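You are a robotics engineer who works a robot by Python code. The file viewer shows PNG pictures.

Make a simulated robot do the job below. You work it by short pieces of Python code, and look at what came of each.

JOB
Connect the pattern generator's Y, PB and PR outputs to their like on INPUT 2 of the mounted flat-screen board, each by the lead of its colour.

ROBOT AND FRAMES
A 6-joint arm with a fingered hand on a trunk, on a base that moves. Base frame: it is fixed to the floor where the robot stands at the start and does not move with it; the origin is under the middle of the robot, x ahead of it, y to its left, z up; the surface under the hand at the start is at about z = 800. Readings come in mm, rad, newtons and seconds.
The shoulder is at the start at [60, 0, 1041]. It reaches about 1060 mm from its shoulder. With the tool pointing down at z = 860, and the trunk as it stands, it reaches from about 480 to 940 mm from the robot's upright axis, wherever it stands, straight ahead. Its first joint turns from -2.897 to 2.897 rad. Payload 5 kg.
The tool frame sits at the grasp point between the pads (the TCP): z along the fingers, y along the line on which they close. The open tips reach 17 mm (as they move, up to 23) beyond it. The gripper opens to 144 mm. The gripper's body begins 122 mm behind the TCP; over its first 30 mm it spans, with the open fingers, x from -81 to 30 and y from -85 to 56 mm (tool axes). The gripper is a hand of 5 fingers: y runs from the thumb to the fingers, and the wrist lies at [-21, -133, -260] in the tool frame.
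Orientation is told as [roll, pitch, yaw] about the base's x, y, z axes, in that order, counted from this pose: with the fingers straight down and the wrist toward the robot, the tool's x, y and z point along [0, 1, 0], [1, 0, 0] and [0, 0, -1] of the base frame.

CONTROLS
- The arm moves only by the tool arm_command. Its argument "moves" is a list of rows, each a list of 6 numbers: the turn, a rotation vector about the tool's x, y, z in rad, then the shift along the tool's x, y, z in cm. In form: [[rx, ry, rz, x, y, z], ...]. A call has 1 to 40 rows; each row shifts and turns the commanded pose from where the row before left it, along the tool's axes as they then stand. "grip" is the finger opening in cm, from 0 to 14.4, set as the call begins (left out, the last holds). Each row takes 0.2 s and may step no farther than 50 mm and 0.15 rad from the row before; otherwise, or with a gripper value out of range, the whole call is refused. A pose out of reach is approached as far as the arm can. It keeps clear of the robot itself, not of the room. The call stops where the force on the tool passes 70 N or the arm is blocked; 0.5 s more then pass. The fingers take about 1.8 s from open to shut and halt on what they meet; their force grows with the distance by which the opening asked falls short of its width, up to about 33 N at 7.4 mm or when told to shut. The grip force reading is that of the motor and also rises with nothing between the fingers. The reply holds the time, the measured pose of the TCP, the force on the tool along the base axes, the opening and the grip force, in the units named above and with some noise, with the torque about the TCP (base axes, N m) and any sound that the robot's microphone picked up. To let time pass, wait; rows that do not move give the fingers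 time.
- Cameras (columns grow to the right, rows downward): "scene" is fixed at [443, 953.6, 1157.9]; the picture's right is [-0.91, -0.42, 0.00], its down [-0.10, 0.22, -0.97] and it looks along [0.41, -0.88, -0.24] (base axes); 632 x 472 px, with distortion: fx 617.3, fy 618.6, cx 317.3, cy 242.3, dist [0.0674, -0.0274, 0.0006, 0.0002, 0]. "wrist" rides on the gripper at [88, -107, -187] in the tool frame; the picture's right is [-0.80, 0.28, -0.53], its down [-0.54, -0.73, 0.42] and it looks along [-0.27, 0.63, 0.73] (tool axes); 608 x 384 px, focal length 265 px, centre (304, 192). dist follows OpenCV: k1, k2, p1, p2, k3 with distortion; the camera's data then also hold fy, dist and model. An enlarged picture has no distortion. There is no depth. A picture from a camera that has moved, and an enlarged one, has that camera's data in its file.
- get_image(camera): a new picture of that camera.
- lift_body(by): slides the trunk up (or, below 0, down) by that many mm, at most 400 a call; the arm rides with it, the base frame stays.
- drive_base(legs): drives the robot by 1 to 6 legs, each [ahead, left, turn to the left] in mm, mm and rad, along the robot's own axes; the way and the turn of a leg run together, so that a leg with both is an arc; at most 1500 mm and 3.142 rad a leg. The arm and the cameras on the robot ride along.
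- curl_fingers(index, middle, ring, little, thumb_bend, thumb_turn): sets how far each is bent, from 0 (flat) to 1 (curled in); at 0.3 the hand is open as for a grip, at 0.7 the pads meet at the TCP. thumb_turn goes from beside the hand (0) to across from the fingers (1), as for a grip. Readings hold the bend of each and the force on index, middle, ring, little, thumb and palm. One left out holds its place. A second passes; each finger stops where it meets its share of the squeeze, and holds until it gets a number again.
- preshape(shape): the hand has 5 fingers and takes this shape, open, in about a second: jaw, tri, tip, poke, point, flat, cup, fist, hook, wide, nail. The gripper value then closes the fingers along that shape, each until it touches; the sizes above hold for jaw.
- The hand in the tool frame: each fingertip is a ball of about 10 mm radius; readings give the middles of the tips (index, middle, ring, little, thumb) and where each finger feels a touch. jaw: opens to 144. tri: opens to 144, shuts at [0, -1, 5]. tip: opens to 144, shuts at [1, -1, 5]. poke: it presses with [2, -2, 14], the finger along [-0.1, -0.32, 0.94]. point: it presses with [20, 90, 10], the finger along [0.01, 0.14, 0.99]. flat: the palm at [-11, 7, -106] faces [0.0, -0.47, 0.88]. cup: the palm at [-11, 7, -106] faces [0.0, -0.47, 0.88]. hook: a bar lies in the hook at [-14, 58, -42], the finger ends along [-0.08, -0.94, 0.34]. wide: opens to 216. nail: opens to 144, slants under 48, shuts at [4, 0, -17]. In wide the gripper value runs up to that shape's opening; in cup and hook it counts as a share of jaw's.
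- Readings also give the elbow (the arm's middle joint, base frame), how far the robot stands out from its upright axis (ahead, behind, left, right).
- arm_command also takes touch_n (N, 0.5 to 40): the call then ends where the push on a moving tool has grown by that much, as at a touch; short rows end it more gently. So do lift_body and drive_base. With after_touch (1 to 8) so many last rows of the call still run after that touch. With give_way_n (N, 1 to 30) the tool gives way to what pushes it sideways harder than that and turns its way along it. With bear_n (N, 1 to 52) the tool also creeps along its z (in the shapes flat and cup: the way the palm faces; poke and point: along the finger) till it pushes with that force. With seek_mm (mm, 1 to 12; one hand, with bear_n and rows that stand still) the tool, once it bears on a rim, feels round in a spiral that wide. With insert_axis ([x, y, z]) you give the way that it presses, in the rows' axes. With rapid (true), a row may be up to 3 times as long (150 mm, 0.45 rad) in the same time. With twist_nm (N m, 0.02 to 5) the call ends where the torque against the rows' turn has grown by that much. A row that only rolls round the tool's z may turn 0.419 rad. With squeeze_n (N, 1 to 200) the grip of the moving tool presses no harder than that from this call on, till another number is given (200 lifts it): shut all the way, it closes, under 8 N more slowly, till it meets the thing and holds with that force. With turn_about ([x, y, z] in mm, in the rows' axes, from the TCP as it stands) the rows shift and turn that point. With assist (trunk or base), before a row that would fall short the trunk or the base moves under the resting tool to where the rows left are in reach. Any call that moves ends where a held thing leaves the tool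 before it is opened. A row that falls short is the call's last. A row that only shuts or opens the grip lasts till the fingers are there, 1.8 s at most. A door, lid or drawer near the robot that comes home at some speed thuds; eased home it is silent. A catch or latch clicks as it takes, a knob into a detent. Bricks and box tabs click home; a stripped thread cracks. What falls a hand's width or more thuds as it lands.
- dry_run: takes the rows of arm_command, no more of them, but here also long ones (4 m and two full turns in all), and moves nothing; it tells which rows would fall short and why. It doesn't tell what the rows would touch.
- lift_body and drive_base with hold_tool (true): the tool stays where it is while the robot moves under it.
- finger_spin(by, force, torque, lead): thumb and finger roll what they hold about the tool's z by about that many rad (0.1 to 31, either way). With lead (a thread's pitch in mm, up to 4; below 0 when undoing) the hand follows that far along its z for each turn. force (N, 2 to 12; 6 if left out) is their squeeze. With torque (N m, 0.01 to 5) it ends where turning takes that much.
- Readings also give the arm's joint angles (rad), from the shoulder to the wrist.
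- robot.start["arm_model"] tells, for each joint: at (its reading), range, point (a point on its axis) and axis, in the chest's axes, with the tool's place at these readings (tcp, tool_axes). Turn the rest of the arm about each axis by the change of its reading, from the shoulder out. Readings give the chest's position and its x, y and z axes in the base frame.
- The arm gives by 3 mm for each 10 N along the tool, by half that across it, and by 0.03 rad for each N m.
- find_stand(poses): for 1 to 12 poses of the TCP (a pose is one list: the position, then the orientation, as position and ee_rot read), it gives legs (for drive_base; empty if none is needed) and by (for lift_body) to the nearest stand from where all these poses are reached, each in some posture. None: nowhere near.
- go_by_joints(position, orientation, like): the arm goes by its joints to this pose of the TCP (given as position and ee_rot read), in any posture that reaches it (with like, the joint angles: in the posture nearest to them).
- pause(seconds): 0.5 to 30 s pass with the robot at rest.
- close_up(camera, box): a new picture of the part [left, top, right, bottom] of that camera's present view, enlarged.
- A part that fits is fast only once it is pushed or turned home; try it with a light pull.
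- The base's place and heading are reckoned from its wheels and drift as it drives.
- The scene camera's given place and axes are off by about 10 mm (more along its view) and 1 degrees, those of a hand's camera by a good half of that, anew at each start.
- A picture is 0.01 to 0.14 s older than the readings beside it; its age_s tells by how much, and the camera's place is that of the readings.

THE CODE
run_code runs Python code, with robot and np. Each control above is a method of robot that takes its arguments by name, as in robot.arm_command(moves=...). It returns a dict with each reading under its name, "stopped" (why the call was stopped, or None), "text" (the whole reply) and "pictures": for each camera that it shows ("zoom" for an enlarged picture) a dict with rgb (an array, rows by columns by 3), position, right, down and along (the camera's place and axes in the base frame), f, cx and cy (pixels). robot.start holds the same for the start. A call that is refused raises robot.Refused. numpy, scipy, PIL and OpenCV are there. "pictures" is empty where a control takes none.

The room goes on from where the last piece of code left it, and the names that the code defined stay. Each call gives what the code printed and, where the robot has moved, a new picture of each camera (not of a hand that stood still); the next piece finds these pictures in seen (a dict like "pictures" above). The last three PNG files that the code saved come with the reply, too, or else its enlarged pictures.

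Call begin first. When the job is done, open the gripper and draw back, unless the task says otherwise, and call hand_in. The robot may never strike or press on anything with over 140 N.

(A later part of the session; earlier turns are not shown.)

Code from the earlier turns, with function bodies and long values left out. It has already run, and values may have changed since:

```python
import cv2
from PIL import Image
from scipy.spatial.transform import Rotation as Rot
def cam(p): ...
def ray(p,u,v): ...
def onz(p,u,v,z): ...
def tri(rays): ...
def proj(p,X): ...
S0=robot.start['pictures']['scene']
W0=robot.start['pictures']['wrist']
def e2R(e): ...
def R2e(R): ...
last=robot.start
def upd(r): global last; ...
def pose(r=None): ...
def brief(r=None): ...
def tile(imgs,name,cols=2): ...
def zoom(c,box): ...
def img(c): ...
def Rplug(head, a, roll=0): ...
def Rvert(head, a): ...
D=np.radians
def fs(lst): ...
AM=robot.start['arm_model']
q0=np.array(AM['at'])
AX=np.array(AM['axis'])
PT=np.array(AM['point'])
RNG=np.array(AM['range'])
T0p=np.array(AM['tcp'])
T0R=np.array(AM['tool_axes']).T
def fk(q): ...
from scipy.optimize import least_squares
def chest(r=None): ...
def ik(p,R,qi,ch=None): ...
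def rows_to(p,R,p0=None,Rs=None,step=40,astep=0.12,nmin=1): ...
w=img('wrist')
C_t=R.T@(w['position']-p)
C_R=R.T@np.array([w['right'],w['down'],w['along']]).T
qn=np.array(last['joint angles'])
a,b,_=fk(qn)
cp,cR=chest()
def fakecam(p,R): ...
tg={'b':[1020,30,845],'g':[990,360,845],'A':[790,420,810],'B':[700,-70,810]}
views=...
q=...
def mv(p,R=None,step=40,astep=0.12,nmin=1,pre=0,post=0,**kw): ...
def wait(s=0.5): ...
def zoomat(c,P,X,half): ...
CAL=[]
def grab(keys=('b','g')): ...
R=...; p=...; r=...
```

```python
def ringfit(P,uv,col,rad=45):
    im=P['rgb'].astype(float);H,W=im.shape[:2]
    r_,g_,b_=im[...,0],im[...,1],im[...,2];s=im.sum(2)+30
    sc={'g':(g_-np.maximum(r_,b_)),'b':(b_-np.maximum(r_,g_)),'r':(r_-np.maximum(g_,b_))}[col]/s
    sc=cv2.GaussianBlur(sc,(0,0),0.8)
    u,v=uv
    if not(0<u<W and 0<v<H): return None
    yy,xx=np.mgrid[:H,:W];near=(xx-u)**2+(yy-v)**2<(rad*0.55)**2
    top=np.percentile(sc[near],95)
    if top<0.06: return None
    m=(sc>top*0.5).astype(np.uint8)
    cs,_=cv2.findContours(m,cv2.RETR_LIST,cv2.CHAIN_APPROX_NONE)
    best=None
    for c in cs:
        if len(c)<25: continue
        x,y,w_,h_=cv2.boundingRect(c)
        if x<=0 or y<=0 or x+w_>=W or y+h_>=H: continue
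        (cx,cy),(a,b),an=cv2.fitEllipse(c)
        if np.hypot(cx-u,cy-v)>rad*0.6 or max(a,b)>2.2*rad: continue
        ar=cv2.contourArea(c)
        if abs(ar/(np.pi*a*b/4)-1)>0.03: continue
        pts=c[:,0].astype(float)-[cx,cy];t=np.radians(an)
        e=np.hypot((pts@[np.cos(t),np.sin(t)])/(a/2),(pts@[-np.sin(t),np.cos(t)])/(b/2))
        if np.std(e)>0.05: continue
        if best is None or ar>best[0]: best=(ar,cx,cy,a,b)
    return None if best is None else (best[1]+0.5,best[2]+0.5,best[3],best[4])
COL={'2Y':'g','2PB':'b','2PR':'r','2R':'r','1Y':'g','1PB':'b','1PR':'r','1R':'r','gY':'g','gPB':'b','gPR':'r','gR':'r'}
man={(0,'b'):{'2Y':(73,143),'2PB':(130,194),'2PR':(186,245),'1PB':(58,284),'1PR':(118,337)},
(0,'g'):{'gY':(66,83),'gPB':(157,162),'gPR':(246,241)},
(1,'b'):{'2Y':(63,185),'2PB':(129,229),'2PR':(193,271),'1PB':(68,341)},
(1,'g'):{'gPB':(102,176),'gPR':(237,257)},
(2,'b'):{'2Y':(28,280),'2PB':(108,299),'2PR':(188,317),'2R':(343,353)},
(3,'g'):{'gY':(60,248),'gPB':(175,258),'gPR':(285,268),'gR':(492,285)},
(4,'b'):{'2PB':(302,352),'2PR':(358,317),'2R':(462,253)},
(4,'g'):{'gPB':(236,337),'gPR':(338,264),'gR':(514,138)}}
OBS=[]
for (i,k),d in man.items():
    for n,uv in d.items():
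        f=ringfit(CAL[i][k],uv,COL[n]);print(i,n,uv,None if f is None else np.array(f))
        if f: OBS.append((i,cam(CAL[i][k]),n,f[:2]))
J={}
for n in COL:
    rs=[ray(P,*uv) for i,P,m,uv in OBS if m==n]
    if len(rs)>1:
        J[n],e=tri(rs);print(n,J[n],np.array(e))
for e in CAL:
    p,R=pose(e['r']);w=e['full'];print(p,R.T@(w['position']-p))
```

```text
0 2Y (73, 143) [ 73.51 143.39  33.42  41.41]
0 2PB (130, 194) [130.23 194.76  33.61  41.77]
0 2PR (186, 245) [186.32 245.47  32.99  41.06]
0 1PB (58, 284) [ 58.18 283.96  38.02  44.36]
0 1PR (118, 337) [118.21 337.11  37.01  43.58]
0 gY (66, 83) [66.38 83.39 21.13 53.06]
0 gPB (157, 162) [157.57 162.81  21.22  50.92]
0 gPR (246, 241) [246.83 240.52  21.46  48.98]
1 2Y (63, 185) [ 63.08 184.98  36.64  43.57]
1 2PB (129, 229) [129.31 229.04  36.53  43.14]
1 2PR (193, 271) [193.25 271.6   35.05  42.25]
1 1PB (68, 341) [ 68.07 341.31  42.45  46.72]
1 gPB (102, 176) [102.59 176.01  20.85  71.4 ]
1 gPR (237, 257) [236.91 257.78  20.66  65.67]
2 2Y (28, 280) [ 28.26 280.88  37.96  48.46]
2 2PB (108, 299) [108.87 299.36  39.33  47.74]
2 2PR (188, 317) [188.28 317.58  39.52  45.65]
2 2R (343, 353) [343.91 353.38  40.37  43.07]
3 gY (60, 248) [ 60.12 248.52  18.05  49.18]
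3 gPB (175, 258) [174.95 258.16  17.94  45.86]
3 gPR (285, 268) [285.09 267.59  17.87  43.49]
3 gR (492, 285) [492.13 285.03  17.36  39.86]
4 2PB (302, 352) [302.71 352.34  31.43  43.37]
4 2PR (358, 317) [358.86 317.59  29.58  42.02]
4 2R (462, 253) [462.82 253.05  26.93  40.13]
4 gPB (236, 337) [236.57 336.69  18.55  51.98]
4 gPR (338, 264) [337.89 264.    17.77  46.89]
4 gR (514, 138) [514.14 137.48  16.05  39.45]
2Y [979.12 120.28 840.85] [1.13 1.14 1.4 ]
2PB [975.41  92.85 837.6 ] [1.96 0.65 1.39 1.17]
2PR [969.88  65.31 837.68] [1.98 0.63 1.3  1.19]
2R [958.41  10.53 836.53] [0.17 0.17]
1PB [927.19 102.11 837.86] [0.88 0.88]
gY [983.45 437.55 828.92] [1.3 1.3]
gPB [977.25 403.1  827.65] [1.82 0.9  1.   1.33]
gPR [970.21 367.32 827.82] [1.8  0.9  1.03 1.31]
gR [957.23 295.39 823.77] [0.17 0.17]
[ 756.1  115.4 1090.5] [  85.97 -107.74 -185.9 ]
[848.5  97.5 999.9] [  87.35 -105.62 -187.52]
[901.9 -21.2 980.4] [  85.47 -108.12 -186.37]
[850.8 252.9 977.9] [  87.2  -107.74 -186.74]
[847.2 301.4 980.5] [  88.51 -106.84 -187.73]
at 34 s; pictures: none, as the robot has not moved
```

```python
A=[];B=[]
for i in range(12):
    r=wait(0.5);A.append(r['position']+r['ee_rot']+r['joint angles']+r['chest position'])
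    g=robot.get_image(camera='wrist');w=g['pictures']['wrist']
    Rc=np.array([w['right'],w['down'],w['along']]).T
    B.append(np.r_[w['position'],R2e(Rc@C_R.T)])
np.set_printoptions(precision=4)
print(np.array(A));print(np.array(B));print(np.std(A,0),np.std(B,0));print(g['text'])
np.set_printoptions(precision=2)
```

```text
[[ 847.2    301.4    980.5      0.532    0.002   -1.225   -0.531    0.11     0.       2.042   -1.293    1.051    2.279  220.4    152.1   1041.1  ]
 [ 847.2    301.4    980.5      0.532    0.002   -1.225   -0.531    0.11     0.       2.042   -1.293    1.051    2.279  220.4    152.1   1041.1  ]
 [ 847.2    301.4    980.5      0.532    0.002   -1.225   -0.531    0.11     0.       2.042   -1.293    1.051    2.279  220.4    152.1   1041.1  ]
 [ 847.2    301.4    980.5      0.532    0.002   -1.225   -0.531    0.11     0.       2.042   -1.293    1.051    2.279  220.4    152.1   1041.1  ]
 [ 847.2    301.4    980.5      0.532    0.002   -1.225   -0.531    0.11     0.       2.042   -1.293    1.051    2.279  220.4    152.1   1041.1  ]
 [ 847.2    301.4    980.5      0.532    0.002   -1.225   -0.531    0.11     0.       2.042   -1.293    1.051    2.279  220.4    152.1   1041.1  ]
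 [ 847.2    301.4    980.5      0.532    0.002   -1.225   -0.531    0.11     0.       2.042   -1.293    1.051    2.279  220.4    152.1   1041.1  ]
 [ 847.2    301.4    980.5      0.532    0.002   -1.225   -0.531    0.11     0.       2.042   -1.293    1.051    2.279  220.4    152.1   1041.1  ]
 [ 847.2    301.4    980.5      0.532    0.002   -1.225   -0.531    0.11     0.       2.042   -1.293    1.051    2.279  220.4    152.1   1041.1  ]
 [ 847.2    301.4    980.5      0.532    0.002   -1.225   -0.531    0.11     0.       2.042   -1.293    1.051    2.279  220.4    152.1   1041.1  ]
 [ 847.2    301.4    980.5      0.532    0.002   -1.225   -0.531    0.11     0.       2.042   -1.293    1.051    2.279  220.4    152.1   1041.1  ]
 [ 847.2    301.4    980.5      0.532    0.002   -1.225   -0.531    0.11     0.       2.042   -1.293    1.051    2.279  220.4    152.1   1041.1  ]]
[[ 793.2     395.1    1187.4       0.5336    0.0058   -1.2223]
 [ 793.2     395.1    1187.4       0.5336    0.0058   -1.2223]
 [ 793.2     395.1    1187.4       0.5336    0.0058   -1.2223]
 [ 793.2     395.1    1187.4       0.5336    0.0058   -1.2223]
 [ 793.2     395.1    1187.4       0.5336    0.0058   -1.2223]
 [ 793.2     395.1    1187.4       0.5336    0.0058   -1.2223]
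 [ 793.2     395.1    1187.4       0.5337    0.0058   -1.2223]
 [ 793.2     395.1    1187.4       0.5336    0.0058   -1.2223]
 [ 793.2     395.1    1187.4       0.5336    0.0058   -1.2223]
 [ 793.2     395.1    1187.4       0.5336    0.0058   -1.2223]
 [ 793.2     395.1    1187.4       0.5336    0.0058   -1.2223]
 [ 793.2     395.1    1187.4       0.5336    0.0058   -1.2223]]
[0. 0. 0. 0. 0. 0. 0. 0. 0. 0. 0. 0. 0. 0. 0. 0.] [0. 0. 0. 0. 0. 0.]
taken
at 40 s; pictures: scene, wrist
```

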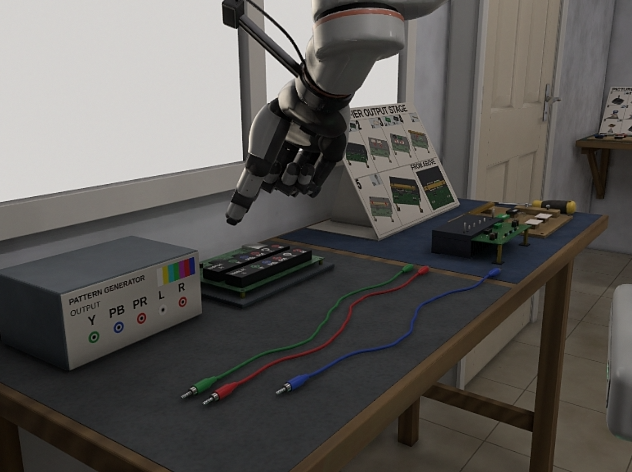

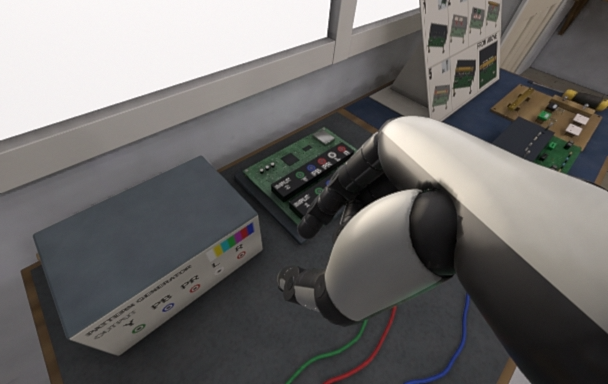

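```python
tg['b']=[952,72,838];tg['g']=[970,367,828]
ex=np.array([-48.2,9.3,0])
J['1Y']=J['2Y']+ex;J['1PR']=J['2PR']+ex;J['1R']=J['2R']+ex
def detect(i):
    e=CAL[i];out=[]
    for k in 'bg':
        if k not in e: continue
        P=e[k]
        for n in COL:
            if (n[0]=='g')!=(k=='g'): continue
            uv=proj(P,J[n]);rad=P['f']*13/((J[n]-P['position'])@P['along'])
            f=ringfit(P,uv,COL[n],rad=max(rad,20))
            if f: OBS.append((i,cam(P),n,f[:2]));out.append(n)
    return out
views2=[([860,330,950],Rplug(D(-12),D(35),D(20))),
([880,400,900],Rplug(D(10),D(35),D(0))),
([850,160,960],Rplug(D(0),D(30),D(10))),
([880,60,930],Rplug(D(30),D(25),D(-10))),
([900,40,930],Rvert(D(-12),D(50))),
([860,120,950],Rvert(D(-40),D(40))),
([820,250,930],Rplug(D(90),D(30))),
([780,330,930],Rplug(D(100),D(0))),
]
q=np.array(last['joint angles'])
for p,R in views2:
    q,e=ik(p,R,q);fc=fakecam(np.array(p),R)
    print(q,round(e,2),fc['position'],{k:proj(fc,v).round() for k,v in tg.items()})
```

```text
[-0.56  0.29  0.    1.84 -1.05  1.21  2.7 ] 0.0 [ 832.65  369.33 1177.51] {'b': array([265., 101.]), 'g': array([229., 291.]), 'A': array([372., 347.]), 'B': array([412.,  44.])}
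[-0.71  0.49  0.    1.77 -1.38  1.25  2.6 ] 0.0 [ 826.74  500.91 1102.57] {'b': array([349., 107.]), 'g': array([253., 227.]), 'A': array([381., 347.]), 'B': array([496., 113.])}
[-0.24  0.09  0.    2.07 -1.1   0.98  2.3 ] 0.0 [ 832.86  231.4  1180.6 ] {'b': array([254., 199.]), 'g': array([123., 454.]), 'A': array([281., 612.]), 'B': array([427., 176.])}
[ 0.02  0.12  0.    2.22 -1.76  0.53  2.43] 0.0 [ 809.34  183.95 1113.58] {'b': array([240., 258.]), 'g': array([-241.,  533.]), 'A': array([-963., 2129.]), 'B': array([469., 356.])}
[ 0.44  0.31  0.    1.93 -5.33  0.99  3.13] 0.0 [ 694.86  -27.45 1016.17] {'b': array([254., 230.]), 'g': array([305.,  83.]), 'A': array([260., -50.]), 'B': array([-518.,  334.])}
[ 0.04 -0.01  0.    2.37 -3.63  0.3   2.3 ] 0.0 [ 637.92  164.55 1002.45] {'b': array([236., 256.]), 'g': array([268.,  43.]), 'A': array([ 165., -167.]), 'B': array([-193.,  701.])}
[ 0.12  0.11  0.    2.19 -5.18  0.6   5.14] 0.0 [ 711.38  232.86 1134.85] {'b': array([454., 234.]), 'g': array([256., 176.]), 'A': array([158., 276.]), 'B': array([653., 578.])}
[-0.35 -0.    0.    2.19 -6.7   0.38  6.63] 0.0 [ 657.82  397.39 1115.97] {'b': array([429., 281.]), 'g': array([303., 160.]), 'A': array([196., 221.]), 'B': array([465., 529.])}
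at 40 s; pictures: none, as the robot has not moved
```

```python
def follow(p,R,p0=None,Rs=None,q=None,ch=None,verbose=False):
    if p0 is None: p0,Rs=pose()
    if q is None: q=np.array(last['joint angles'])
    rv=Rot.from_matrix(Rs.T@R).as_rotvec();p=np.array(p,float)
    n=int(max(1,np.ceil(np.linalg.norm(p-p0)/20),np.ceil(np.linalg.norm(rv)/0.05)))
    marg=9;m6=9;em=0;dq=0
    for i in range(1,n+1):
        q2,e=ik(p0+(p-p0)*i/n,Rs@Rot.from_rotvec(rv*i/n).as_matrix(),q,ch)
        dq=max(dq,np.abs(q2-q).max());q=q2
        idx=[0,1,3,4,5,6]
        marg=min(marg,np.min(np.minimum(q-RNG[:,0],RNG[:,1]-q)[idx]));m6=min(m6,abs(q[5]));em=max(em,e)
    return q,dict(marg=round(float(marg),2),m6=round(float(m6),2),err=round(em,1),dq=round(float(dq),2))
def chain(lst,ch=None,q=None,start=None):
    p0,Rs=start or pose();q=np.array(last['joint angles']) if q is None else q
    for p,R in lst:
        q,i=follow(p,R,p0,Rs,q,ch);p0,Rs=np.array(p,float),R;print(np.array(p),q,i)
    return q
views2=[([860,330,950],Rplug(D(-12),D(35),D(20))),
([880,400,910],Rplug(D(10),D(35),D(0))),
([850,160,960],Rplug(D(0),D(30),D(10))),
([880,60,950],Rplug(D(20),D(15),D(0))),
([860,40,960],Rplug(D(100),D(-20),D(0))),
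([800,150,930],Rplug(D(120),D(0),D(0))),
([780,330,930],Rplug(D(100),D(0))),
([760,380,900],Rplug(D(79),D(30))),
]
chain(views2)
```

```text
[860 330 950] [-0.56  0.29  0.    1.84 -1.05  1.21  2.7 ] {'marg': 0.31, 'm6': 1.07, 'err': 0.0, 'dq': 0.04}
[880 400 910] [-0.71  0.48  0.    1.77 -1.38  1.26  2.57] {'marg': 0.31, 'm6': 1.22, 'err': 0.0, 'dq': 0.03}
[850 160 960] [-0.24  0.09  0.    2.07 -1.1   0.98  2.3 ] {'marg': 0.43, 'm6': 0.98, 'err': 0.0, 'dq': 0.04}
[880  60 950] [-0.01  0.19  0.    1.95 -1.07  0.85  1.67] {'marg': 0.5, 'm6': 0.85, 'err': 0.0, 'dq': 0.06}
[860  40 960] [ 0.15  0.09  0.    2.03 -0.3   0.36 -0.36] {'marg': 0.53, 'm6': 0.36, 'err': 0.0, 'dq': 0.11}
[800 150 930] [ 0.2   0.07  0.    2.1   0.6   0.7  -1.49] {'marg': 0.46, 'm6': 0.37, 'err': 0.0, 'dq': 0.17}
[780 330 930] [-0.35 -0.    0.    2.19 -0.42  0.38  0.34] {'marg': 0.36, 'm6': 0.36, 'err': 0.0, 'dq': 0.25}
[760 380 900] [-0.33 -0.01  0.    2.42  2.55  0.11 -1.89] {'marg': 0.14, 'm6': 0.04, 'err': 0.0, 'dq': 0.89}
at 40 s; pictures: none, as the robot has not moved
```

```python
n0=len(CAL)
for p,R in views2[:7]:
    r=mv(p,R);brief()
    if r['stopped']:break
    grab();print(detect(len(CAL)-1))
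tile([cv2.resize(e['full']['rgb'],None,fx=.6,fy=.6,interpolation=cv2.INTER_AREA) for e in CAL[n0:]],'a.png',cols=4)
```

```text
t 41.7 stop None pos [860.4, 328.2, 950.1] rot [0.611, 0.345, -1.785] F [0.1, 0.3, -0.5] T [0.01, -0.01, 0.03] gap 28.5 gf 0.2 ff [0.1, 0.0, 0.0, 0.1, 0.0, 0.0]
['2Y', '2PB', '2PR', '2R', '1Y', '1PB', '1PR', '1R', 'gPB', 'gPR']
t 44.4 stop None pos [880.1, 400.1, 910.2] rot [0.606, 0.006, -1.392] F [0.3, 0.0, -0.1] T [-0.02, -0.02, 0.0] gap 28.5 gf 0.0 ff [0.1, 0.0, 0.0, 0.0, 0.0, 0.0]
['2Y', '2PB', '2PR', '2R', '1Y', '1PB', '1PR', '1R', 'gY', 'gPB', 'gPR', 'gR']
t 47.0 stop None pos [850.0, 160.1, 958.9] rot [0.53, 0.177, -1.569] F [-0.1, -0.4, 0.5] T [0.0, -0.01, -0.01] gap 28.5 gf 0.0 ff [0.1, 0.0, 0.0, 0.0, 0.0, 0.0]
['2Y', '2PB', '2PR', '2R', '1Y', '1PB', '1PR', '1R']
t 49.2 stop None pos [880.1, 61.7, 950.7] rot [0.255, -0.002, -1.223] F [0.7, -0.1, -0.5] T [0.0, -0.01, 0.01] gap 28.5 gf 0.1 ff [0.0, 0.0, 0.0, 0.0, 0.1, 0.0]
['2Y', '2PB', '2PR', '2R', '1Y', '1PB', '1PR', '1R']
t 53.6 stop None pos [859.2, 38.7, 958.9] rot [-0.348, -0.002, 0.175] F [-0.9, 1.0, -0.6] T [-0.03, -0.01, 0.04] gap 28.5 gf 0.0 ff [0.0, 0.1, 0.0, 0.1, 0.1, 0.1]
['2Y', '2PB', '2PR', '2R', '1Y', '1PB', '1PR', '1R']
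t 55.5 stop None pos [802.4, 148.8, 931.2] rot [-0.007, -0.006, 0.524] F [-0.2, -1.0, -0.1] T [0.0, -0.02, 0.0] gap 28.5 gf 0.2 ff [0.0, 0.0, 0.0, 0.0, 0.0, 0.0]
['gY', 'gPB', 'gPR', 'gR']
t 58.3 stop None pos [777.9, 330.0, 930.9] rot [-0.003, 0.006, 0.177] F [-1.0, 0.8, -1.5] T [0.0, -0.01, 0.01] gap 28.5 gf 0.1 ff [0.0, 0.1, 0.1, 0.0, 0.0, 0.1]
['2R', '1PR', 'gY', 'gPB', 'gPR']
at 59 s; pictures: scene, wrist, a.png
```

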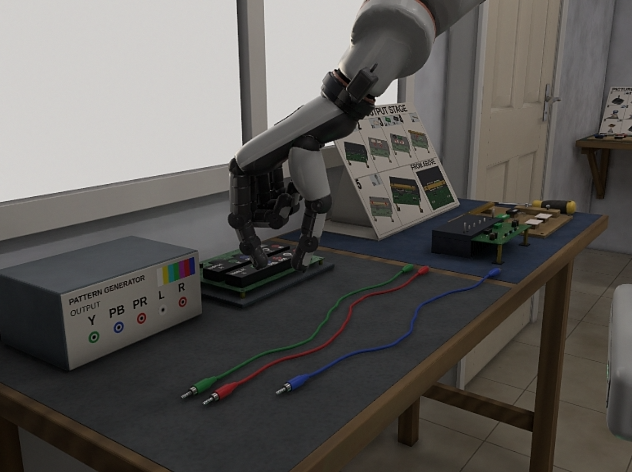

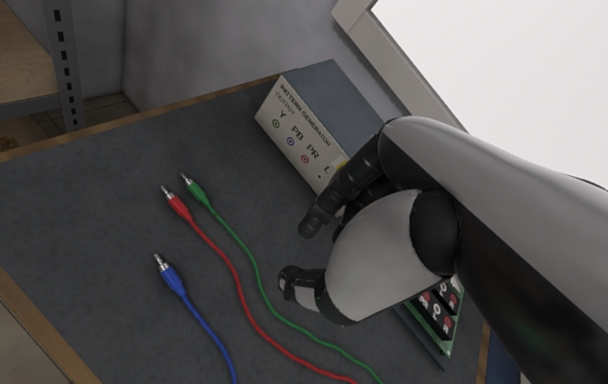

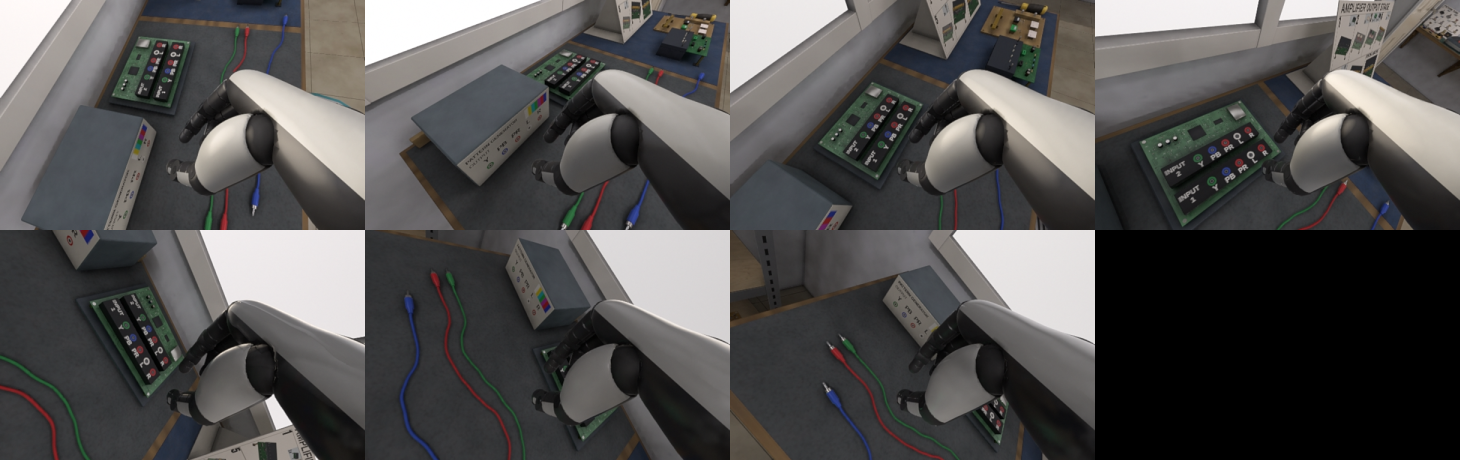

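```python
names=list(COL)
def camR(P): return np.array([P['right'],P['down'],P['along']]).T
Cn_t=np.array([88,-107,-187.]);Cn_R=camR(W0);Cn_R=e2R([0,0,0]).T@Cn_R
u_,_,v_=np.linalg.svd(Cn_R);Cn_R=u_@v_
def base_cam(i,mode):
    e=CAL[i]
    if mode=='pic': return np.array(e['full']['position']),camR(e['full'])
    if mode=='read': p,R=pose(e['r'])
    if mode=='fk':
        a,b,_=fk(np.array(e['r']['joint angles']));cp,cR=chest(e['r']);p,R=cp+cR@a,cR@b
    return p+R@Cn_t,R@Cn_R
def ba(mode,ff=False):
    BC=[base_cam(i,mode) for i in range(len(CAL))]
    def f(x):
        dR=Rot.from_rotvec(x[3:6]).as_matrix();X=x[7:].reshape(-1,3);out=[]
        for i,P,n,uv in OBS:
            c,Rc=BC[i];c=c+Rc@x[:3];Rc=Rc@dR
            d=Rc.T@(X[names.index(n)]-c)
            k=1+x[6]*ff
            out+=[(d[0]/d[2]*k-(uv[0]-P['cx'])/P['f'])*d[2],(d[1]/d[2]*k-(uv[1]-P['cy'])/P['f'])*d[2]]
        return np.r_[out,x[6]*1e-3]
    s=least_squares(f,np.r_[np.zeros(7),np.array([J[n] for n in names]).ravel()],loss='soft_l1',f_scale=1)
    return s
for mode in ['pic','read','fk']:
  for ff in [False,True]:
    s=ba(mode,ff);print(mode,ff,'rms',np.sqrt(np.mean(s.fun**2)).round(3),s.x[:3],np.degrees(s.x[3:6]),s.x[6].round(4))
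    if mode=='pic' and not ff: sp=s
res=sp.fun[:-1].reshape(-1,2)
for i in range(len(CAL)):
    m=[k for k,o in enumerate(OBS) if o[0]==i];print(i,res[m].mean(0),res[m].std(0))
for n,X in zip(names,sp.x[7:].reshape(-1,3)): print(n,X)
```

```text
pic False rms 0.557 [ 2.06 -3.33  0.11] [-0.25 -0.47 -0.2 ] -0.0
pic True rms 0.543 [ 1.9  -3.33  3.11] [-0.26 -0.44 -0.2 ] -0.0082
read False rms 0.544 [ 0.79 -2.67 -0.51] [-0.22 -0.1  -0.21] -0.0
read True rms 0.544 [ 0.8  -2.67 -0.63] [-0.22 -0.1  -0.21] 0.0003
fk False rms 0.767 [-1.53  0.86  2.01] [ 0.2   0.17 -0.26] -0.0
fk True rms 0.761 [-1.71  0.82  4.59] [ 0.19  0.21 -0.26] -0.0071
0 [-0.26 -0.46] [0.14 0.42]
1 [0.21 0.82] [0.39 0.07]
2 [-0.23 -0.87] [0.06 0.12]
3 [0.23 0.01] [0.28 0.09]
4 [ 1.45 -0.27] [0.22 0.21]
5 [-0.27  0.27] [0.23 0.17]
6 [-0.43  0.19] [0.29 0.35]
7 [0.08 0.12] [0.12 0.07]
8 [ 0.37 -0.28] [0.1  0.08]
9 [-0.29 -0.44] [0.08 0.1 ]
10 [-0.42  0.03] [0.05 0.13]
11 [1.12 0.84] [0.63 0.39]
2Y [980.28 122.06 839.59]
2PB [975.22  94.53 839.18]
2PR [969.95  66.95 838.98]
2R [959.48  11.66 838.45]
1Y [931.2  131.64 839.81]
1PB [925.93 104.28 839.79]
1PR [920.78  76.6  839.2 ]
1R [910.01  21.3  838.93]
gY [980.07 437.85 833.75]
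gPB [973.79 402.99 833.44]
gPR [966.98 367.63 833.64]
gR [953.26 297.23 834.55]
at 59 s; pictures: none, as the robot has not moved
```

```python
def avg_cam(w,r):
    c1,R1=np.array(w['position']),camR(w);p,R=pose(r);c2,R2=p+R@Cn_t,R@Cn_R
    return (c1+c2)/2,Rot.from_matrix([R1,R2]).mean().as_matrix()
_bc=base_cam
def base_cam(i,mode):
    if mode=='avg': return avg_cam(CAL[i]['full'],CAL[i]['r'])
    return _bc(i,mode)
s=ba('avg');print('rms',np.sqrt(np.mean(s.fun**2)).round(3),s.x[:3],np.degrees(s.x[3:6]))
res=s.fun[:-1].reshape(-1,2)
for i in range(len(CAL)):
    m=[k for k,o in enumerate(OBS) if o[0]==i];print(i,res[m].mean(0),res[m].std(0))
for n,X in zip(names,s.x[7:].reshape(-1,3)): J[n]=X.copy();print(n,X)
WD=s.x[:6].copy()
def wfix(P,r=None):
    c,Rc=avg_cam(P,r or last);c=c+Rc@WD[:3];Rc=Rc@Rot.from_rotvec(WD[3:]).as_matrix()
    Q=dict(P);Q.update(position=c,right=Rc[:,0],down=Rc[:,1],along=Rc[:,2]);return Q
Ct=Cn_t+Cn_R@WD[:3];CR=Cn_R@Rot.from_rotvec(WD[3:]).as_matrix()
def wtool(P):
    Q=dict(P);Q.update(position=Ct,right=CR[:,0],down=CR[:,1],along=CR[:,2]);return Q
def wz(X,half=51):
    w=wfix(img('wrist'));return wfix(zoomat('wrist',w,X,half))
wait(0.5)
zA=[wfix(zoom('wrist',[140,160,242,224])),wfix(zoom('wrist',[120,243,222,307]))]
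sA=[zoom('scene',[170,350,276,429]),zoom('scene',[240,350,346,429])]
sg=zoom('scene',[85,280,191,359])
tile([z['rgb'] for z in zA+sA],'a.png')
```

```text
rms 0.337 [ 1.48 -3.   -0.34] [-0.23 -0.28 -0.21]
0 [-0.01  0.16] [0.04 0.15]
1 [ 0.06 -0.22] [0.29 0.05]
2 [-0.04  0.04] [0.02 0.04]
3 [ 0.18 -0.08] [0.11 0.07]
4 [ 0.43 -0.73] [0.1  0.08]
5 [-0.3   0.13] [0.15 0.1 ]
6 [-0.04  0.22] [0.16 0.29]
7 [-0.11  0.41] [0.07 0.07]
8 [ 0.42 -0.26] [0.07 0.08]
9 [-0.16 -0.36] [0.11 0.11]
10 [-0.64 -0.16] [0.09 0.1 ]
11 [0.3  0.54] [0.46 0.08]
2Y [980.27 122.41 840.34]
2PB [975.08  94.93 839.98]
2PR [969.78  67.41 839.86]
2R [959.16  12.38 839.81]
1Y [931.29 131.87 840.35]
1PB [925.89 104.59 840.43]
1PR [920.67  77.16 840.4 ]
1R [909.97  21.85 839.9 ]
gY [980.81 438.32 833.34]
gPB [974.07 403.07 833.17]
gPR [967.21 367.69 833.39]
gR [953.63 297.07 833.97]
at 59 s; pictures: scene, wrist, a.png
```

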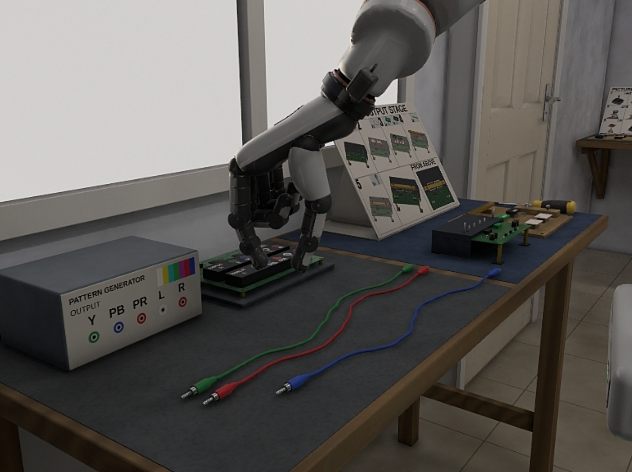

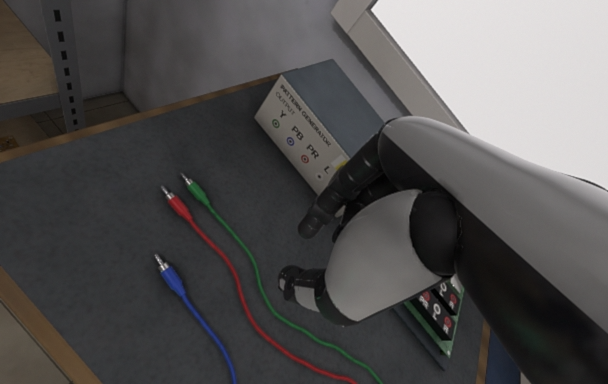

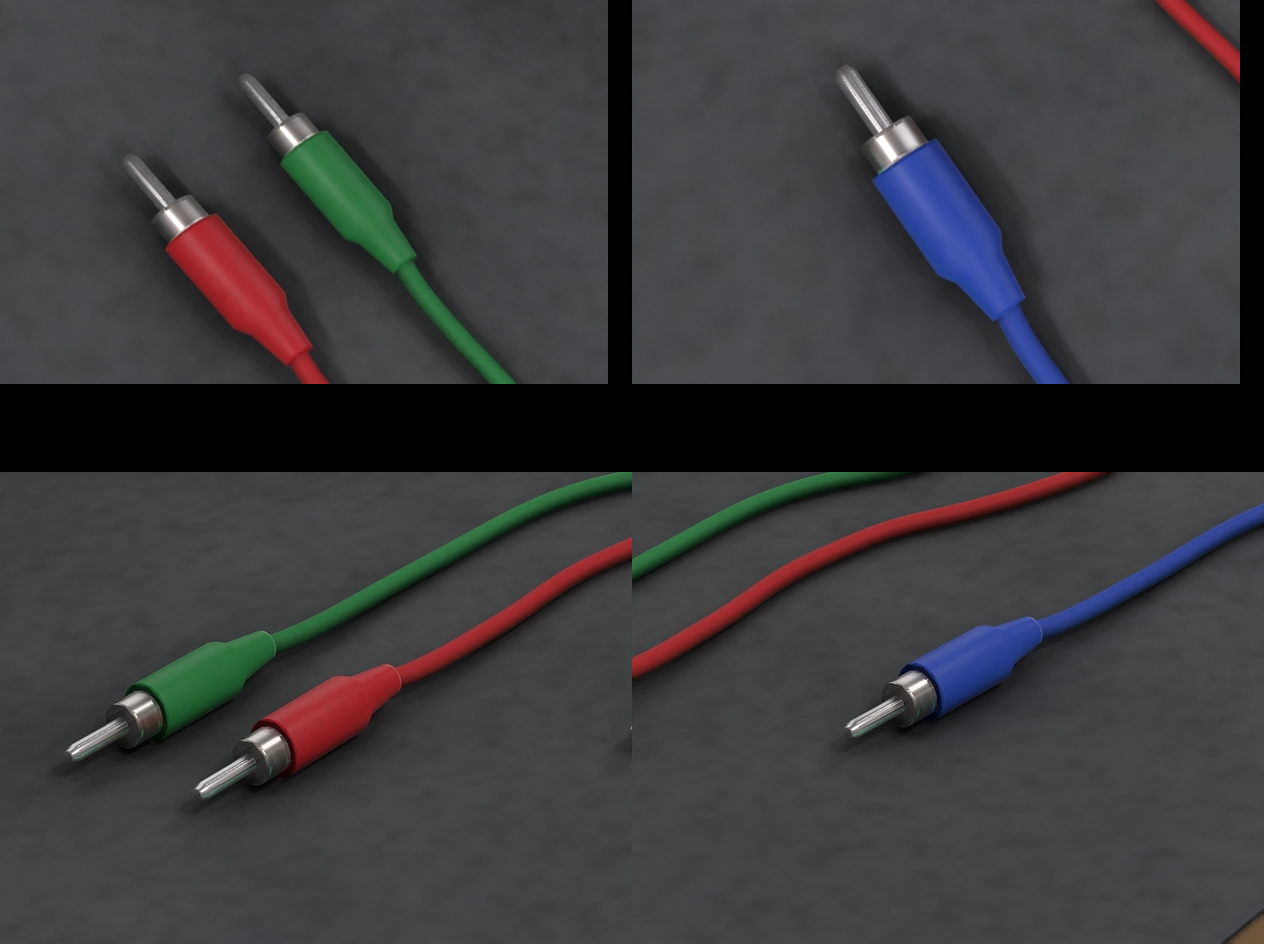

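```python
def iks(p,R,ch):
    out=[]
    cp,cR=ch
    wv=cR.T@(np.array(p)+R@np.array([-21,-133,-260])-cp)
    az=-np.arctan2(wv[1],wv[0]-60)
    for q5,q6,q7 in [(0,.8,0),(0,.8,2.5),(0,.8,-2.5),(-1.5,1,1.5),(1.5,1,-1.5),(0,-.8,0),(2,1,2),(-2,1,-2)]:
        q,e=ik(p,R,[az,0.1,0,2,q5,q6,q7],ch)
        if e<0.5:
            q=(q+np.pi)%(2*np.pi)-np.pi
            for qq in (q,np.r_[q[:4],(q[4]+2*np.pi)%(2*np.pi)-np.pi,-q[5],(q[6]+2*np.pi)%(2*np.pi)-np.pi]):
                if not any(np.abs(qq-o).max()<0.05 for o in out): out.append(qq)
            break
    return out
a=D(35)
key={'pickA':([795,450,812],Rplug(D(79),a)),'gen':([950,440,833],Rplug(D(-11),a,D(20))),'pickB':([725,-70,812],Rplug(D(-100),a)),'pickBb':([580,-110,812],Rplug(D(-100),a)),'board':([978,110,870],Rvert(D(35),a))}
for bx,by in [(220,152),(245,300),(270,420),(195,0),(170,-150)]:
  for dz in [0,-120,-220]:
    ch=(np.array([bx,by,1041+dz]),np.eye(3));print('base',bx,by,dz)
    for k,(p,R) in key.items():
        o=iks(p,R,ch);o=[q for q in o if q[5]>0]
        print('   ',k,o[0][[0,1,3,4,5,6]] if o else None)
```

```text
base 220 152 0
    pickA [-0.43  0.36  2.3  -3.1   0.43 -2.13]
    gen [-0.63  0.78  1.38 -1.06  1.22  2.76]
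    pickB [ 0.13  0.8   1.51 -1.08  1.94  2.94]
    pickBb [ 0.26  0.52  2.01 -1.03  1.61  3.12]
    board [ 0.41  0.9   1.25  1.61  1.76 -2.8 ]
base 220 152 -120
    pickA [-0.43  0.08  2.27  2.76  0.07 -1.89]
    gen [-0.63  0.64  1.3  -1.06  1.43  2.53]
    pickB [ 0.13  0.62  1.48  0.33  2.22 -2.02]
    pickBb [ 0.26  0.29  1.99  0.09  1.92 -2.2 ]
    board [0.41 0.75 1.2  0.45 1.9  2.51]
base 220 152 -220
    pickA [-0.43 -0.08  2.16  0.06  0.24  0.66]
    gen [-0.63  0.59  1.14 -1.11  1.65  2.31]
    pickB [ 0.13  0.52  1.38  0.55  2.56 -1.87]
    pickBb [ 0.26  0.15  1.89  0.25  2.22 -2.14]
    board [0.41 0.69 1.06 0.38 2.04 2.61]
base 245 300 0
    pickA [-0.04  0.26  2.47  2.3   0.58 -2.08]
    gen [-0.43  0.55  1.78 -1.1   0.94  2.86]
    pickB [ 0.38  0.83  1.45 -1.19  1.84  2.81]
    pickBb [ 0.55  0.59  1.89 -1.19  1.53  2.98]
    board [0.62 1.07 0.94 0.26 2.08 2.26]
base 245 300 -120
    pickA [-0.04 -0.08  2.44  1.58  0.37 -1.19]
    gen [-0.43  0.38  1.71 -1.03  1.15  2.57]
    pickB [ 0.37  0.66  1.42  0.1   2.08 -2.3 ]
    pickBb [ 0.55  0.37  1.87 -1.26  1.77  2.71]
    board [ 0.62  1.66 -0.46 -0.18  2.97  2.32]
base 245 300 -220
    pickA [-0.04 -0.26  2.32  0.78  0.47 -0.4 ]
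    gen [-0.43  0.29  1.58 -1.02  1.37  2.34]
    pickB [ 0.37  0.56  1.32  0.24  2.35 -2.25]
    pickBb [ 0.55  0.25  1.77 -1.38  2.01  2.45]
    board [ 0.62  1.41 -0.24 -0.28  3.08  2.24]
base 270 420 0
    pickA [ 0.34  0.25  2.49  1.78  0.73 -1.97]
    gen [-0.23  0.42  2.   -0.79  0.75 -3.01]
    pickB [ 0.56  0.91  1.3  -1.27  1.8   2.68]
    pickBb [ 0.76  0.7   1.69 -1.28  1.49  2.83]
    board None
base 270 420 -120
    pickA [ 0.34 -0.1   2.46  1.24  0.68 -1.29]
    gen [-0.23  0.22  1.93 -1.    0.96  2.51]
    pickB [ 0.56  0.75  1.27 -1.38  2.01  2.45]
    pickBb [ 0.76  0.5   1.67 -1.32  1.69  2.58]
    board None
base 270 420 -220
    pickA [ 0.34 -0.28  2.34  0.82  0.8  -0.85]
    gen [-0.23  0.12  1.8  -0.96  1.18  2.26]
    pickB [ 0.56  0.66  1.16 -1.53  2.24  2.18]
    pickBb [ 0.76  0.39  1.57 -1.4   1.89  2.34]
    board None
base 195 0 0
    pickA [-0.69  0.55  1.97 -2.38  0.32 -2.71]
    gen [-0.77  1.25  0.54 -1.13  1.7   2.44]
    pickB [-0.11  0.86  1.4  -0.99  2.1   3.  ]
    pickBb [-0.06  0.54  1.98 -0.84  1.73 -3.05]
    board [0.18 0.85 1.35 0.76 1.51 2.54]
base 195 0 -120
    pickA [-0.69  0.32  1.94 -1.43  0.21  2.33]
    gen None
    pickB [-0.11  0.69  1.37 -1.22  2.43  2.73]
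    pickBb [-0.06  0.31  1.95 -1.01  2.08  2.98]
    board [0.18 0.69 1.3  0.66 1.61 2.69]
base 195 0 -220
    pickA [-0.69  0.19  1.84 -0.69  0.36  1.49]
    gen None
    pickB [-0.11  0.59  1.27  1.11  2.99 -1.26]
    pickBb [-0.06  0.18  1.85 -1.27  2.45  2.67]
    board [0.18 0.62 1.17 0.58 1.73 2.83]
base 170 -150 0
    pickA [-0.85  0.8   1.5  -1.42  0.34  2.72]
    gen None
    pickB [-0.33  1.02  1.1  -1.02  2.39  2.97]
    pickBb [-0.34  0.65  1.78 -0.71  1.9  -2.98]
    board [-0.05  0.89  1.27  1.65  1.3  -2.84]
base 170 -150 -120
    pickA [-0.85  0.63  1.47 -1.04  0.43  1.92]
    gen None
    pickB [-0.33  0.86  1.07  1.16  2.85 -1.15]
    pickBb [-0.34  0.45  1.76 -0.91  2.25  3.09]
    board [-0.05  0.74  1.22  0.81  1.38  2.9 ]
base 170 -150 -220
    pickA [-0.85  0.53  1.37 -0.79  0.6   1.54]
    gen None
    pickB None
    pickBb [-0.34  0.33  1.66 -1.24  2.68  2.74]
    board [-0.05  0.67  1.08  0.7   1.48  3.07]
at 59 s; pictures: none, as the robot has not moved
```

```python
def iks(p,R,ch):
    out=[]
    cp,cR=ch
    wv=cR.T@(np.array(p)+R@np.array([-21,-133,-260])-cp)
    az=-np.arctan2(wv[1],wv[0]-60)
    for q5,q6,q7 in [(0,1,0),(0,-1,0),(2,1,2),(2,-1,2),(-2,1,2),(-2,-1,2),(2,1,-2),(2,-1,-2),(-2,1,-2),(-2,-1,-2)]:
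        q,e=ik(p,R,[az,0.3,0,1.8,q5,q6,q7],ch)
        q=(q+np.pi)%(2*np.pi)-np.pi
        if e<0.5 and q[3]>0.2 and abs(q[0]-az)<1:
            if not any(np.abs(q-o).max()<0.05 for o in out): out.append(q)
        if len(out)==2: break
    return sorted(out,key=lambda q:-q[5])
key={'pickA':([795,450,812],Rplug(D(79),a)),'gen':([950,440,833],Rplug(D(-11),a,D(20))),'pickB':([725,-70,812],Rplug(D(-100),a)),'pickBb':([580,-110,812],Rplug(D(-100),a)),'board':([978,110,870],Rvert(D(35),a)),'board-11':([978,110,870],Rvert(D(-11),a)),'board-60':([978,110,870],Rvert(D(-60),a))}
for bx,by in [(220,152),(250,330),(180,-100)]:
  for dz in [0,-150]:
    ch=(np.array([bx,by,1041+dz]),np.eye(3));print('base',bx,by,dz)
    for k,(p,R) in key.items():
        o=iks(p,R,ch)
        print('   ',k,*([o[0][[0,1,3]]]+[q[4:] for q in o] if o else []))
```

```text
base 220 152 0
    pickA [-0.43  0.36  2.3 ] [ 2.96  0.43 -2.35] [ 0.04 -0.43  1.01]
    gen [-0.63  0.78  1.38] [-1.06  1.22  2.76] [ 2.76 -1.22  0.28]
    pickB [0.13 0.8  1.51] [-1.08  1.94  2.94] [-2.96 -1.94  1.05]
    pickBb [0.26 0.52 2.01] [-1.03  1.61  3.12] [ 3.08 -1.61  0.94]
    board [0.41 0.9  1.25] [0.53 1.76 2.39] [-1.53 -1.76  0.34]
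    board-11 [0.27 0.51 1.95] [1.61 0.87 2.49] [-1.07 -0.87 -0.19]
    board-60 [-0.14  0.49  1.98] [-2.47  0.62  1.27] [ 0.99 -0.63 -1.55]
base 220 152 -150
    pickA [-0.43  0.02  2.24] [0.81 0.04 0.01] [-2.31 -0.04 -3.11]
    gen [-0.63  0.62  1.26] [-1.07  1.49  2.47] [ 2.93 -1.49  0.19]
    pickB [0.13 0.59 1.46] [-1.31  2.31  2.6 ] [-2.76 -2.31  1.15]
    pickBb [0.26 0.24 1.96] [-1.19  2.    2.77] [-3.01 -2.    0.96]
    board [0.41 0.73 1.17] [0.43 1.94 2.54] [-1.45 -1.94  0.65]
    board-11 [0.27 0.26 1.88] [1.26 0.83 2.99] [-1.45 -0.83  0.28]
    board-60 [-0.14  0.24  1.91] [-1.82  0.45  0.64] [ 1.55 -0.45 -2.27]
base 250 330 0
    pickA [0.06 0.25 2.49] [ 2.16  0.62 -2.05] [-0.66 -0.62  1.41]
    gen [-0.39  0.52  1.84] [-1.12  0.89  2.87] [ 2.49 -0.89  0.19]
    pickB [0.42 0.85 1.42] [-1.21  1.83  2.78] [ 3.08 -1.83  0.79]
    pickBb [0.61 0.61 1.85] [-1.22  1.52  2.94] [ 2.81 -1.52  0.69]
    board [0.65 1.13 0.83] [0.2  2.17 2.23] [-1.43 -2.17  0.6 ]
    board-11 [0.61 0.61 1.78] [1.2  1.12 2.54] [-1.34 -1.12  0.01]
    board-60 [0.24 0.45 2.05] [3.13 0.53 1.75] [ 0.26 -0.53 -1.12]
base 250 330 -150
    pickA [ 0.06 -0.16  2.42] [ 1.25  0.45 -0.96] [-1.66 -0.45  2.41]
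    gen [-0.39  0.3   1.74] [-1.01  1.16  2.49] [ 2.76 -1.17 -0.01]
    pickB [0.42 0.64 1.37] [-1.38  2.13  2.47] [-3.05 -2.13  0.8 ]
    pickBb [0.61 0.36 1.8 ] [-1.3   1.82  2.61] [ 2.98 -1.82  0.6 ]
    board [0.65 1.   0.7 ] [0.08 2.43 2.29] [-1.2  -2.43  1.  ]
    board-11 [0.61 0.38 1.71] [0.98 1.18 2.88] [-1.52 -1.18  0.39]
    board-60 [0.24 0.18 1.97] [-2.73  0.14  1.51] [ 0.49 -0.14 -1.56]
base 180 -100 0
    pickA [-0.81  0.71  1.68] [-1.91  0.31  2.85] [ 1.39 -0.31 -0.13]
    gen
    pickB [-0.26  0.95  1.24] [-0.99  2.26  3.  ] [-2.49 -2.26  1.5 ]
    pickBb [-0.26  0.6   1.87] [-0.74  1.83 -2.99] [-2.73 -1.83  1.3 ]
    board [0.02 0.86 1.33] [0.88 1.36 2.65] [-1.49 -1.36  0.28]
    board-11 [-0.22  0.58  1.83] [2.28 0.51 2.36] [-0.6  -0.51 -0.52]
    board-60 [-0.55  0.76  1.51] [-1.83  0.85  0.71] [ 1.75 -0.85 -1.99]
base 180 -100 -150
    pickA [-0.81  0.47  1.63] [-1.01  0.39  1.88] [ 2.33 -0.39 -1.06]
    gen
    pickB [-0.26  0.75  1.18] [-1.43  2.81  2.53] [-2.08 -2.81  1.88]
    pickBb [-0.26  0.34  1.82] [-1.    2.29  2.98] [-2.48 -2.29  1.51]
    board [0.02 0.68 1.25] [0.74 1.48 2.87] [-1.55 -1.48  0.59]
    board-11 [-0.22  0.34  1.76] [ 1.6   0.34 -3.1 ] [-1.37 -0.34  0.21]
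    board-60 [-0.55  0.56  1.43] [-1.55  0.89  0.3 ] [ 2.06 -0.89 -2.38]
at 59 s; pictures: none, as the robot has not moved
```

```python
for nm,z,pp in [('g',zA[0],[(244,76),(406,266)]),('r',zA[0],[(127,156),(301,358)]),('b',zA[1],[(841-632,67),(1011-632,310)])]:
    A_,B_=[onz(z,*uv,807) for uv in pp];d=A_-B_;print(nm,A_,B_,np.linalg.norm(d),np.degrees(np.arctan2(d[1],d[0])))
r=upd(robot.lift_body(by=-220,hold_tool=True));brief();print(r['joint angles'],r['chest position'],r['elbow'])
a=D(30)
chain([([800,380,890],Rplug(D(79),a)),([795,440,812],Rplug(D(79),a))])
```

```text
g [824.27 476.08 807.  ] [815.05 425.45 807.  ] 51.4629985598676 79.67766728623285
r [795.02 477.79 807.  ] [785.86 426.94 807.  ] 51.67693119184592 79.78830344205348
b [734.1  427.14 807.  ] [720.15 377.28 807.  ] 51.78062115925546 74.36023668237141
t 63.1 stop None pos [778.6, 330.4, 931.1] rot [-0.005, 0.005, 0.179] F [-0.7, 0.0, -0.1] T [0.01, 0.03, -0.02] gap 28.5 gf 0.2 ff [0.0, 0.0, 0.0, 0.0, 0.1, 0.0]
[-0.351, -0.155, 0.0, 1.782, -0.41, 1.033, -0.058] [219.1, 152.4, 821.2] [265.8, 145.7, 1179.4]
[800 380 890] [-0.29 -0.19  0.    2.03  0.01  0.58  0.4 ] {'marg': 0.54, 'm6': 0.58, 'err': 0.0, 'dq': 0.04}
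[795 440 812] [-0.44 -0.08  0.    2.12 -0.2   0.34  0.82] {'marg': 0.45, 'm6': 0.34, 'err': 0.0, 'dq': 0.1}
at 63 s; pictures: scene, wrist
```

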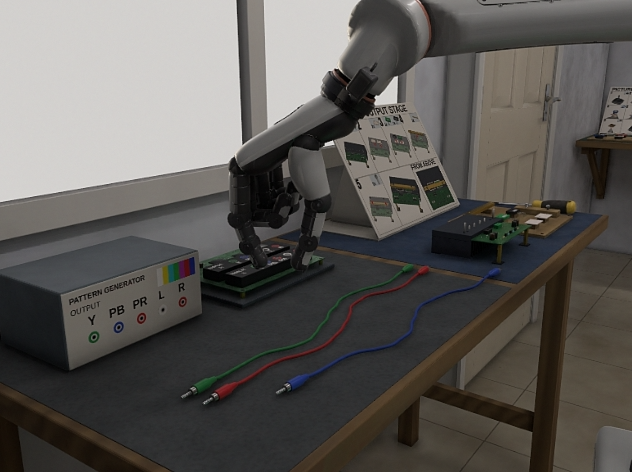

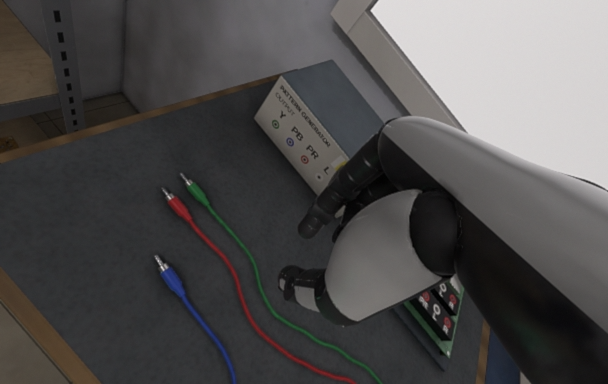

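```python
r=mv([812,415,865],Rplug(D(79.7),a));wait(0.6);brief()
zB=wz([805,452,807]);zBb=wz([727,402,807])
sg=zoom('scene',[85,280,191,359]);sb=zoom('scene',[200,225,306,304])
tile([zB['rgb'],zBb['rgb'],sg['rgb'],sb['rgb']],'a.png')
```

```text
t 65.4 stop None pos [812.2, 414.6, 864.3] rot [0.525, 0.005, -0.179] F [0.5, 0.3, -0.6] T [0.02, -0.02, 0.02] gap 28.5 gf 0.0 ff [0.0, 0.0, 0.0, 0.1, 0.0, 0.0]
at 65 s; pictures: scene, wrist, a.png
```

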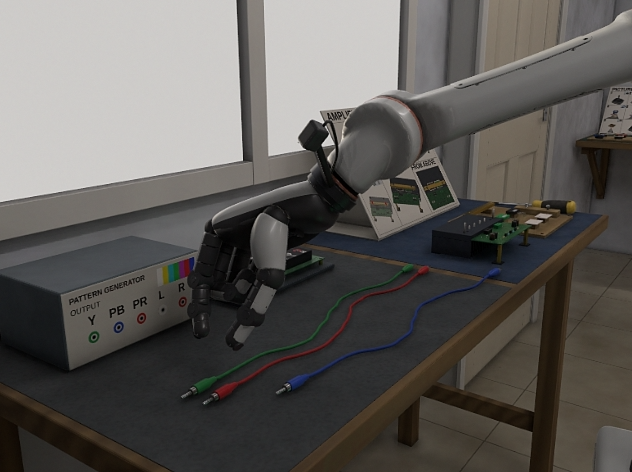

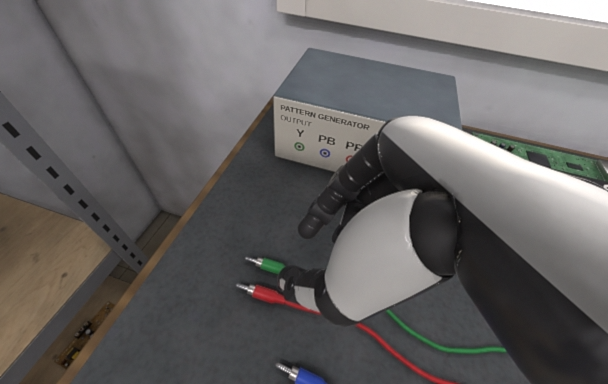

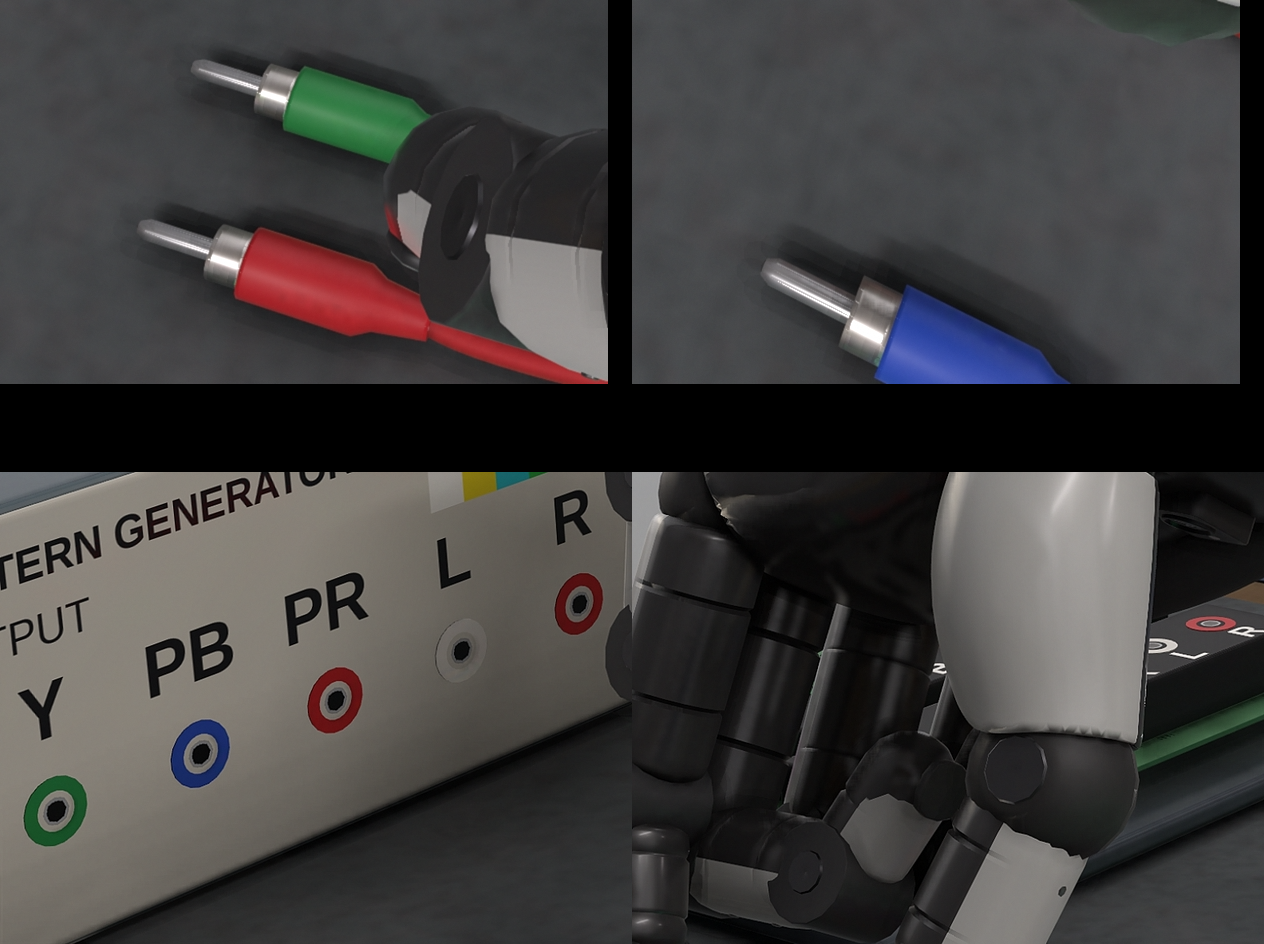

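```python
import os
print(sorted(os.listdir('.'))[:14]);im=Image.open('003_zoom.png');print(im.info,im.size)
TP={}
for nm,l in {'g':[(zA[0],(243,74.5)),(zB,(191.5,67))],'r':[(zA[0],(126.5,154.5)),(zB,(137.5,227.5))],'b':[(zA[1],(841-632,66)),(zBb,(763-632,266))]}.items():
    TP[nm],e=tri([ray(z,*uv) for z,uv in l]);print(nm,TP[nm],e)
```

```text
['.link', '.mark', '.new', '.shown', 'a.png', 'b.png', 'now.json', 'pics', 'printed.txt']
Traceback (most recent call last):
  File "code20", line 3, in <module>
    print(sorted(os.listdir('.'))[:14]);im=Image.open('003_zoom.png');print(im.info,im.size)
                                           ~~~~~~~~~~^^^^^^^^^^^^^^^^
FileNotFoundError: [Errno 2] No such file or directory: '003_zoom.png'
at 65 s; pictures: none, as the robot has not moved
```

```python
fl=sorted(os.listdir('pics'));print(fl[:8],len(fl))
TP={}
for nm,l in {'g':[(zA[0],(243,74.5)),(zB,(191.5,67))],'r':[(zA[0],(126.5,154.5)),(zB,(137.5,227.5))],'b':[(zA[1],(841-632,66)),(zBb,(763-632,266))]}.items():
    TP[nm],e=tri([ray(z,*uv) for z,uv in l]);print(nm,TP[nm],e)
if '003_zoom.png' in fl:
    im=Image.open('pics/003_zoom.png');print(im.info,im.size)
print(cam(sg))
```

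```text
['000_scene.json', '000_scene.png', '000_wrist.json', '000_wrist.png', '001_scene.json', '001_scene.png', '001_wrist.json', '001_wrist.png'] 180
g [825.09 477.05 805.59] [0.2567700672378172, 0.25677006723775064]
r [795.23 478.34 806.87] [0.22396463854061163, 0.22396463854054635]
b [734.57 427.31 805.65] [0.0759616775275709, 0.07596167752769643]
{} (632, 472)
{'position': array([ 443. ,  953.6, 1157.9]), 'right': array([-0.91, -0.42,  0.  ]), 'down': array([-0.1 ,  0.22, -0.97]), 'along': array([ 0.41, -0.88, -0.24]), 'f': 3710.8, 'cx': 1385.4, 'cy': -224.0, 'age_s': 0.093}
at 65 s; pictures: none, as the robot has not moved
```

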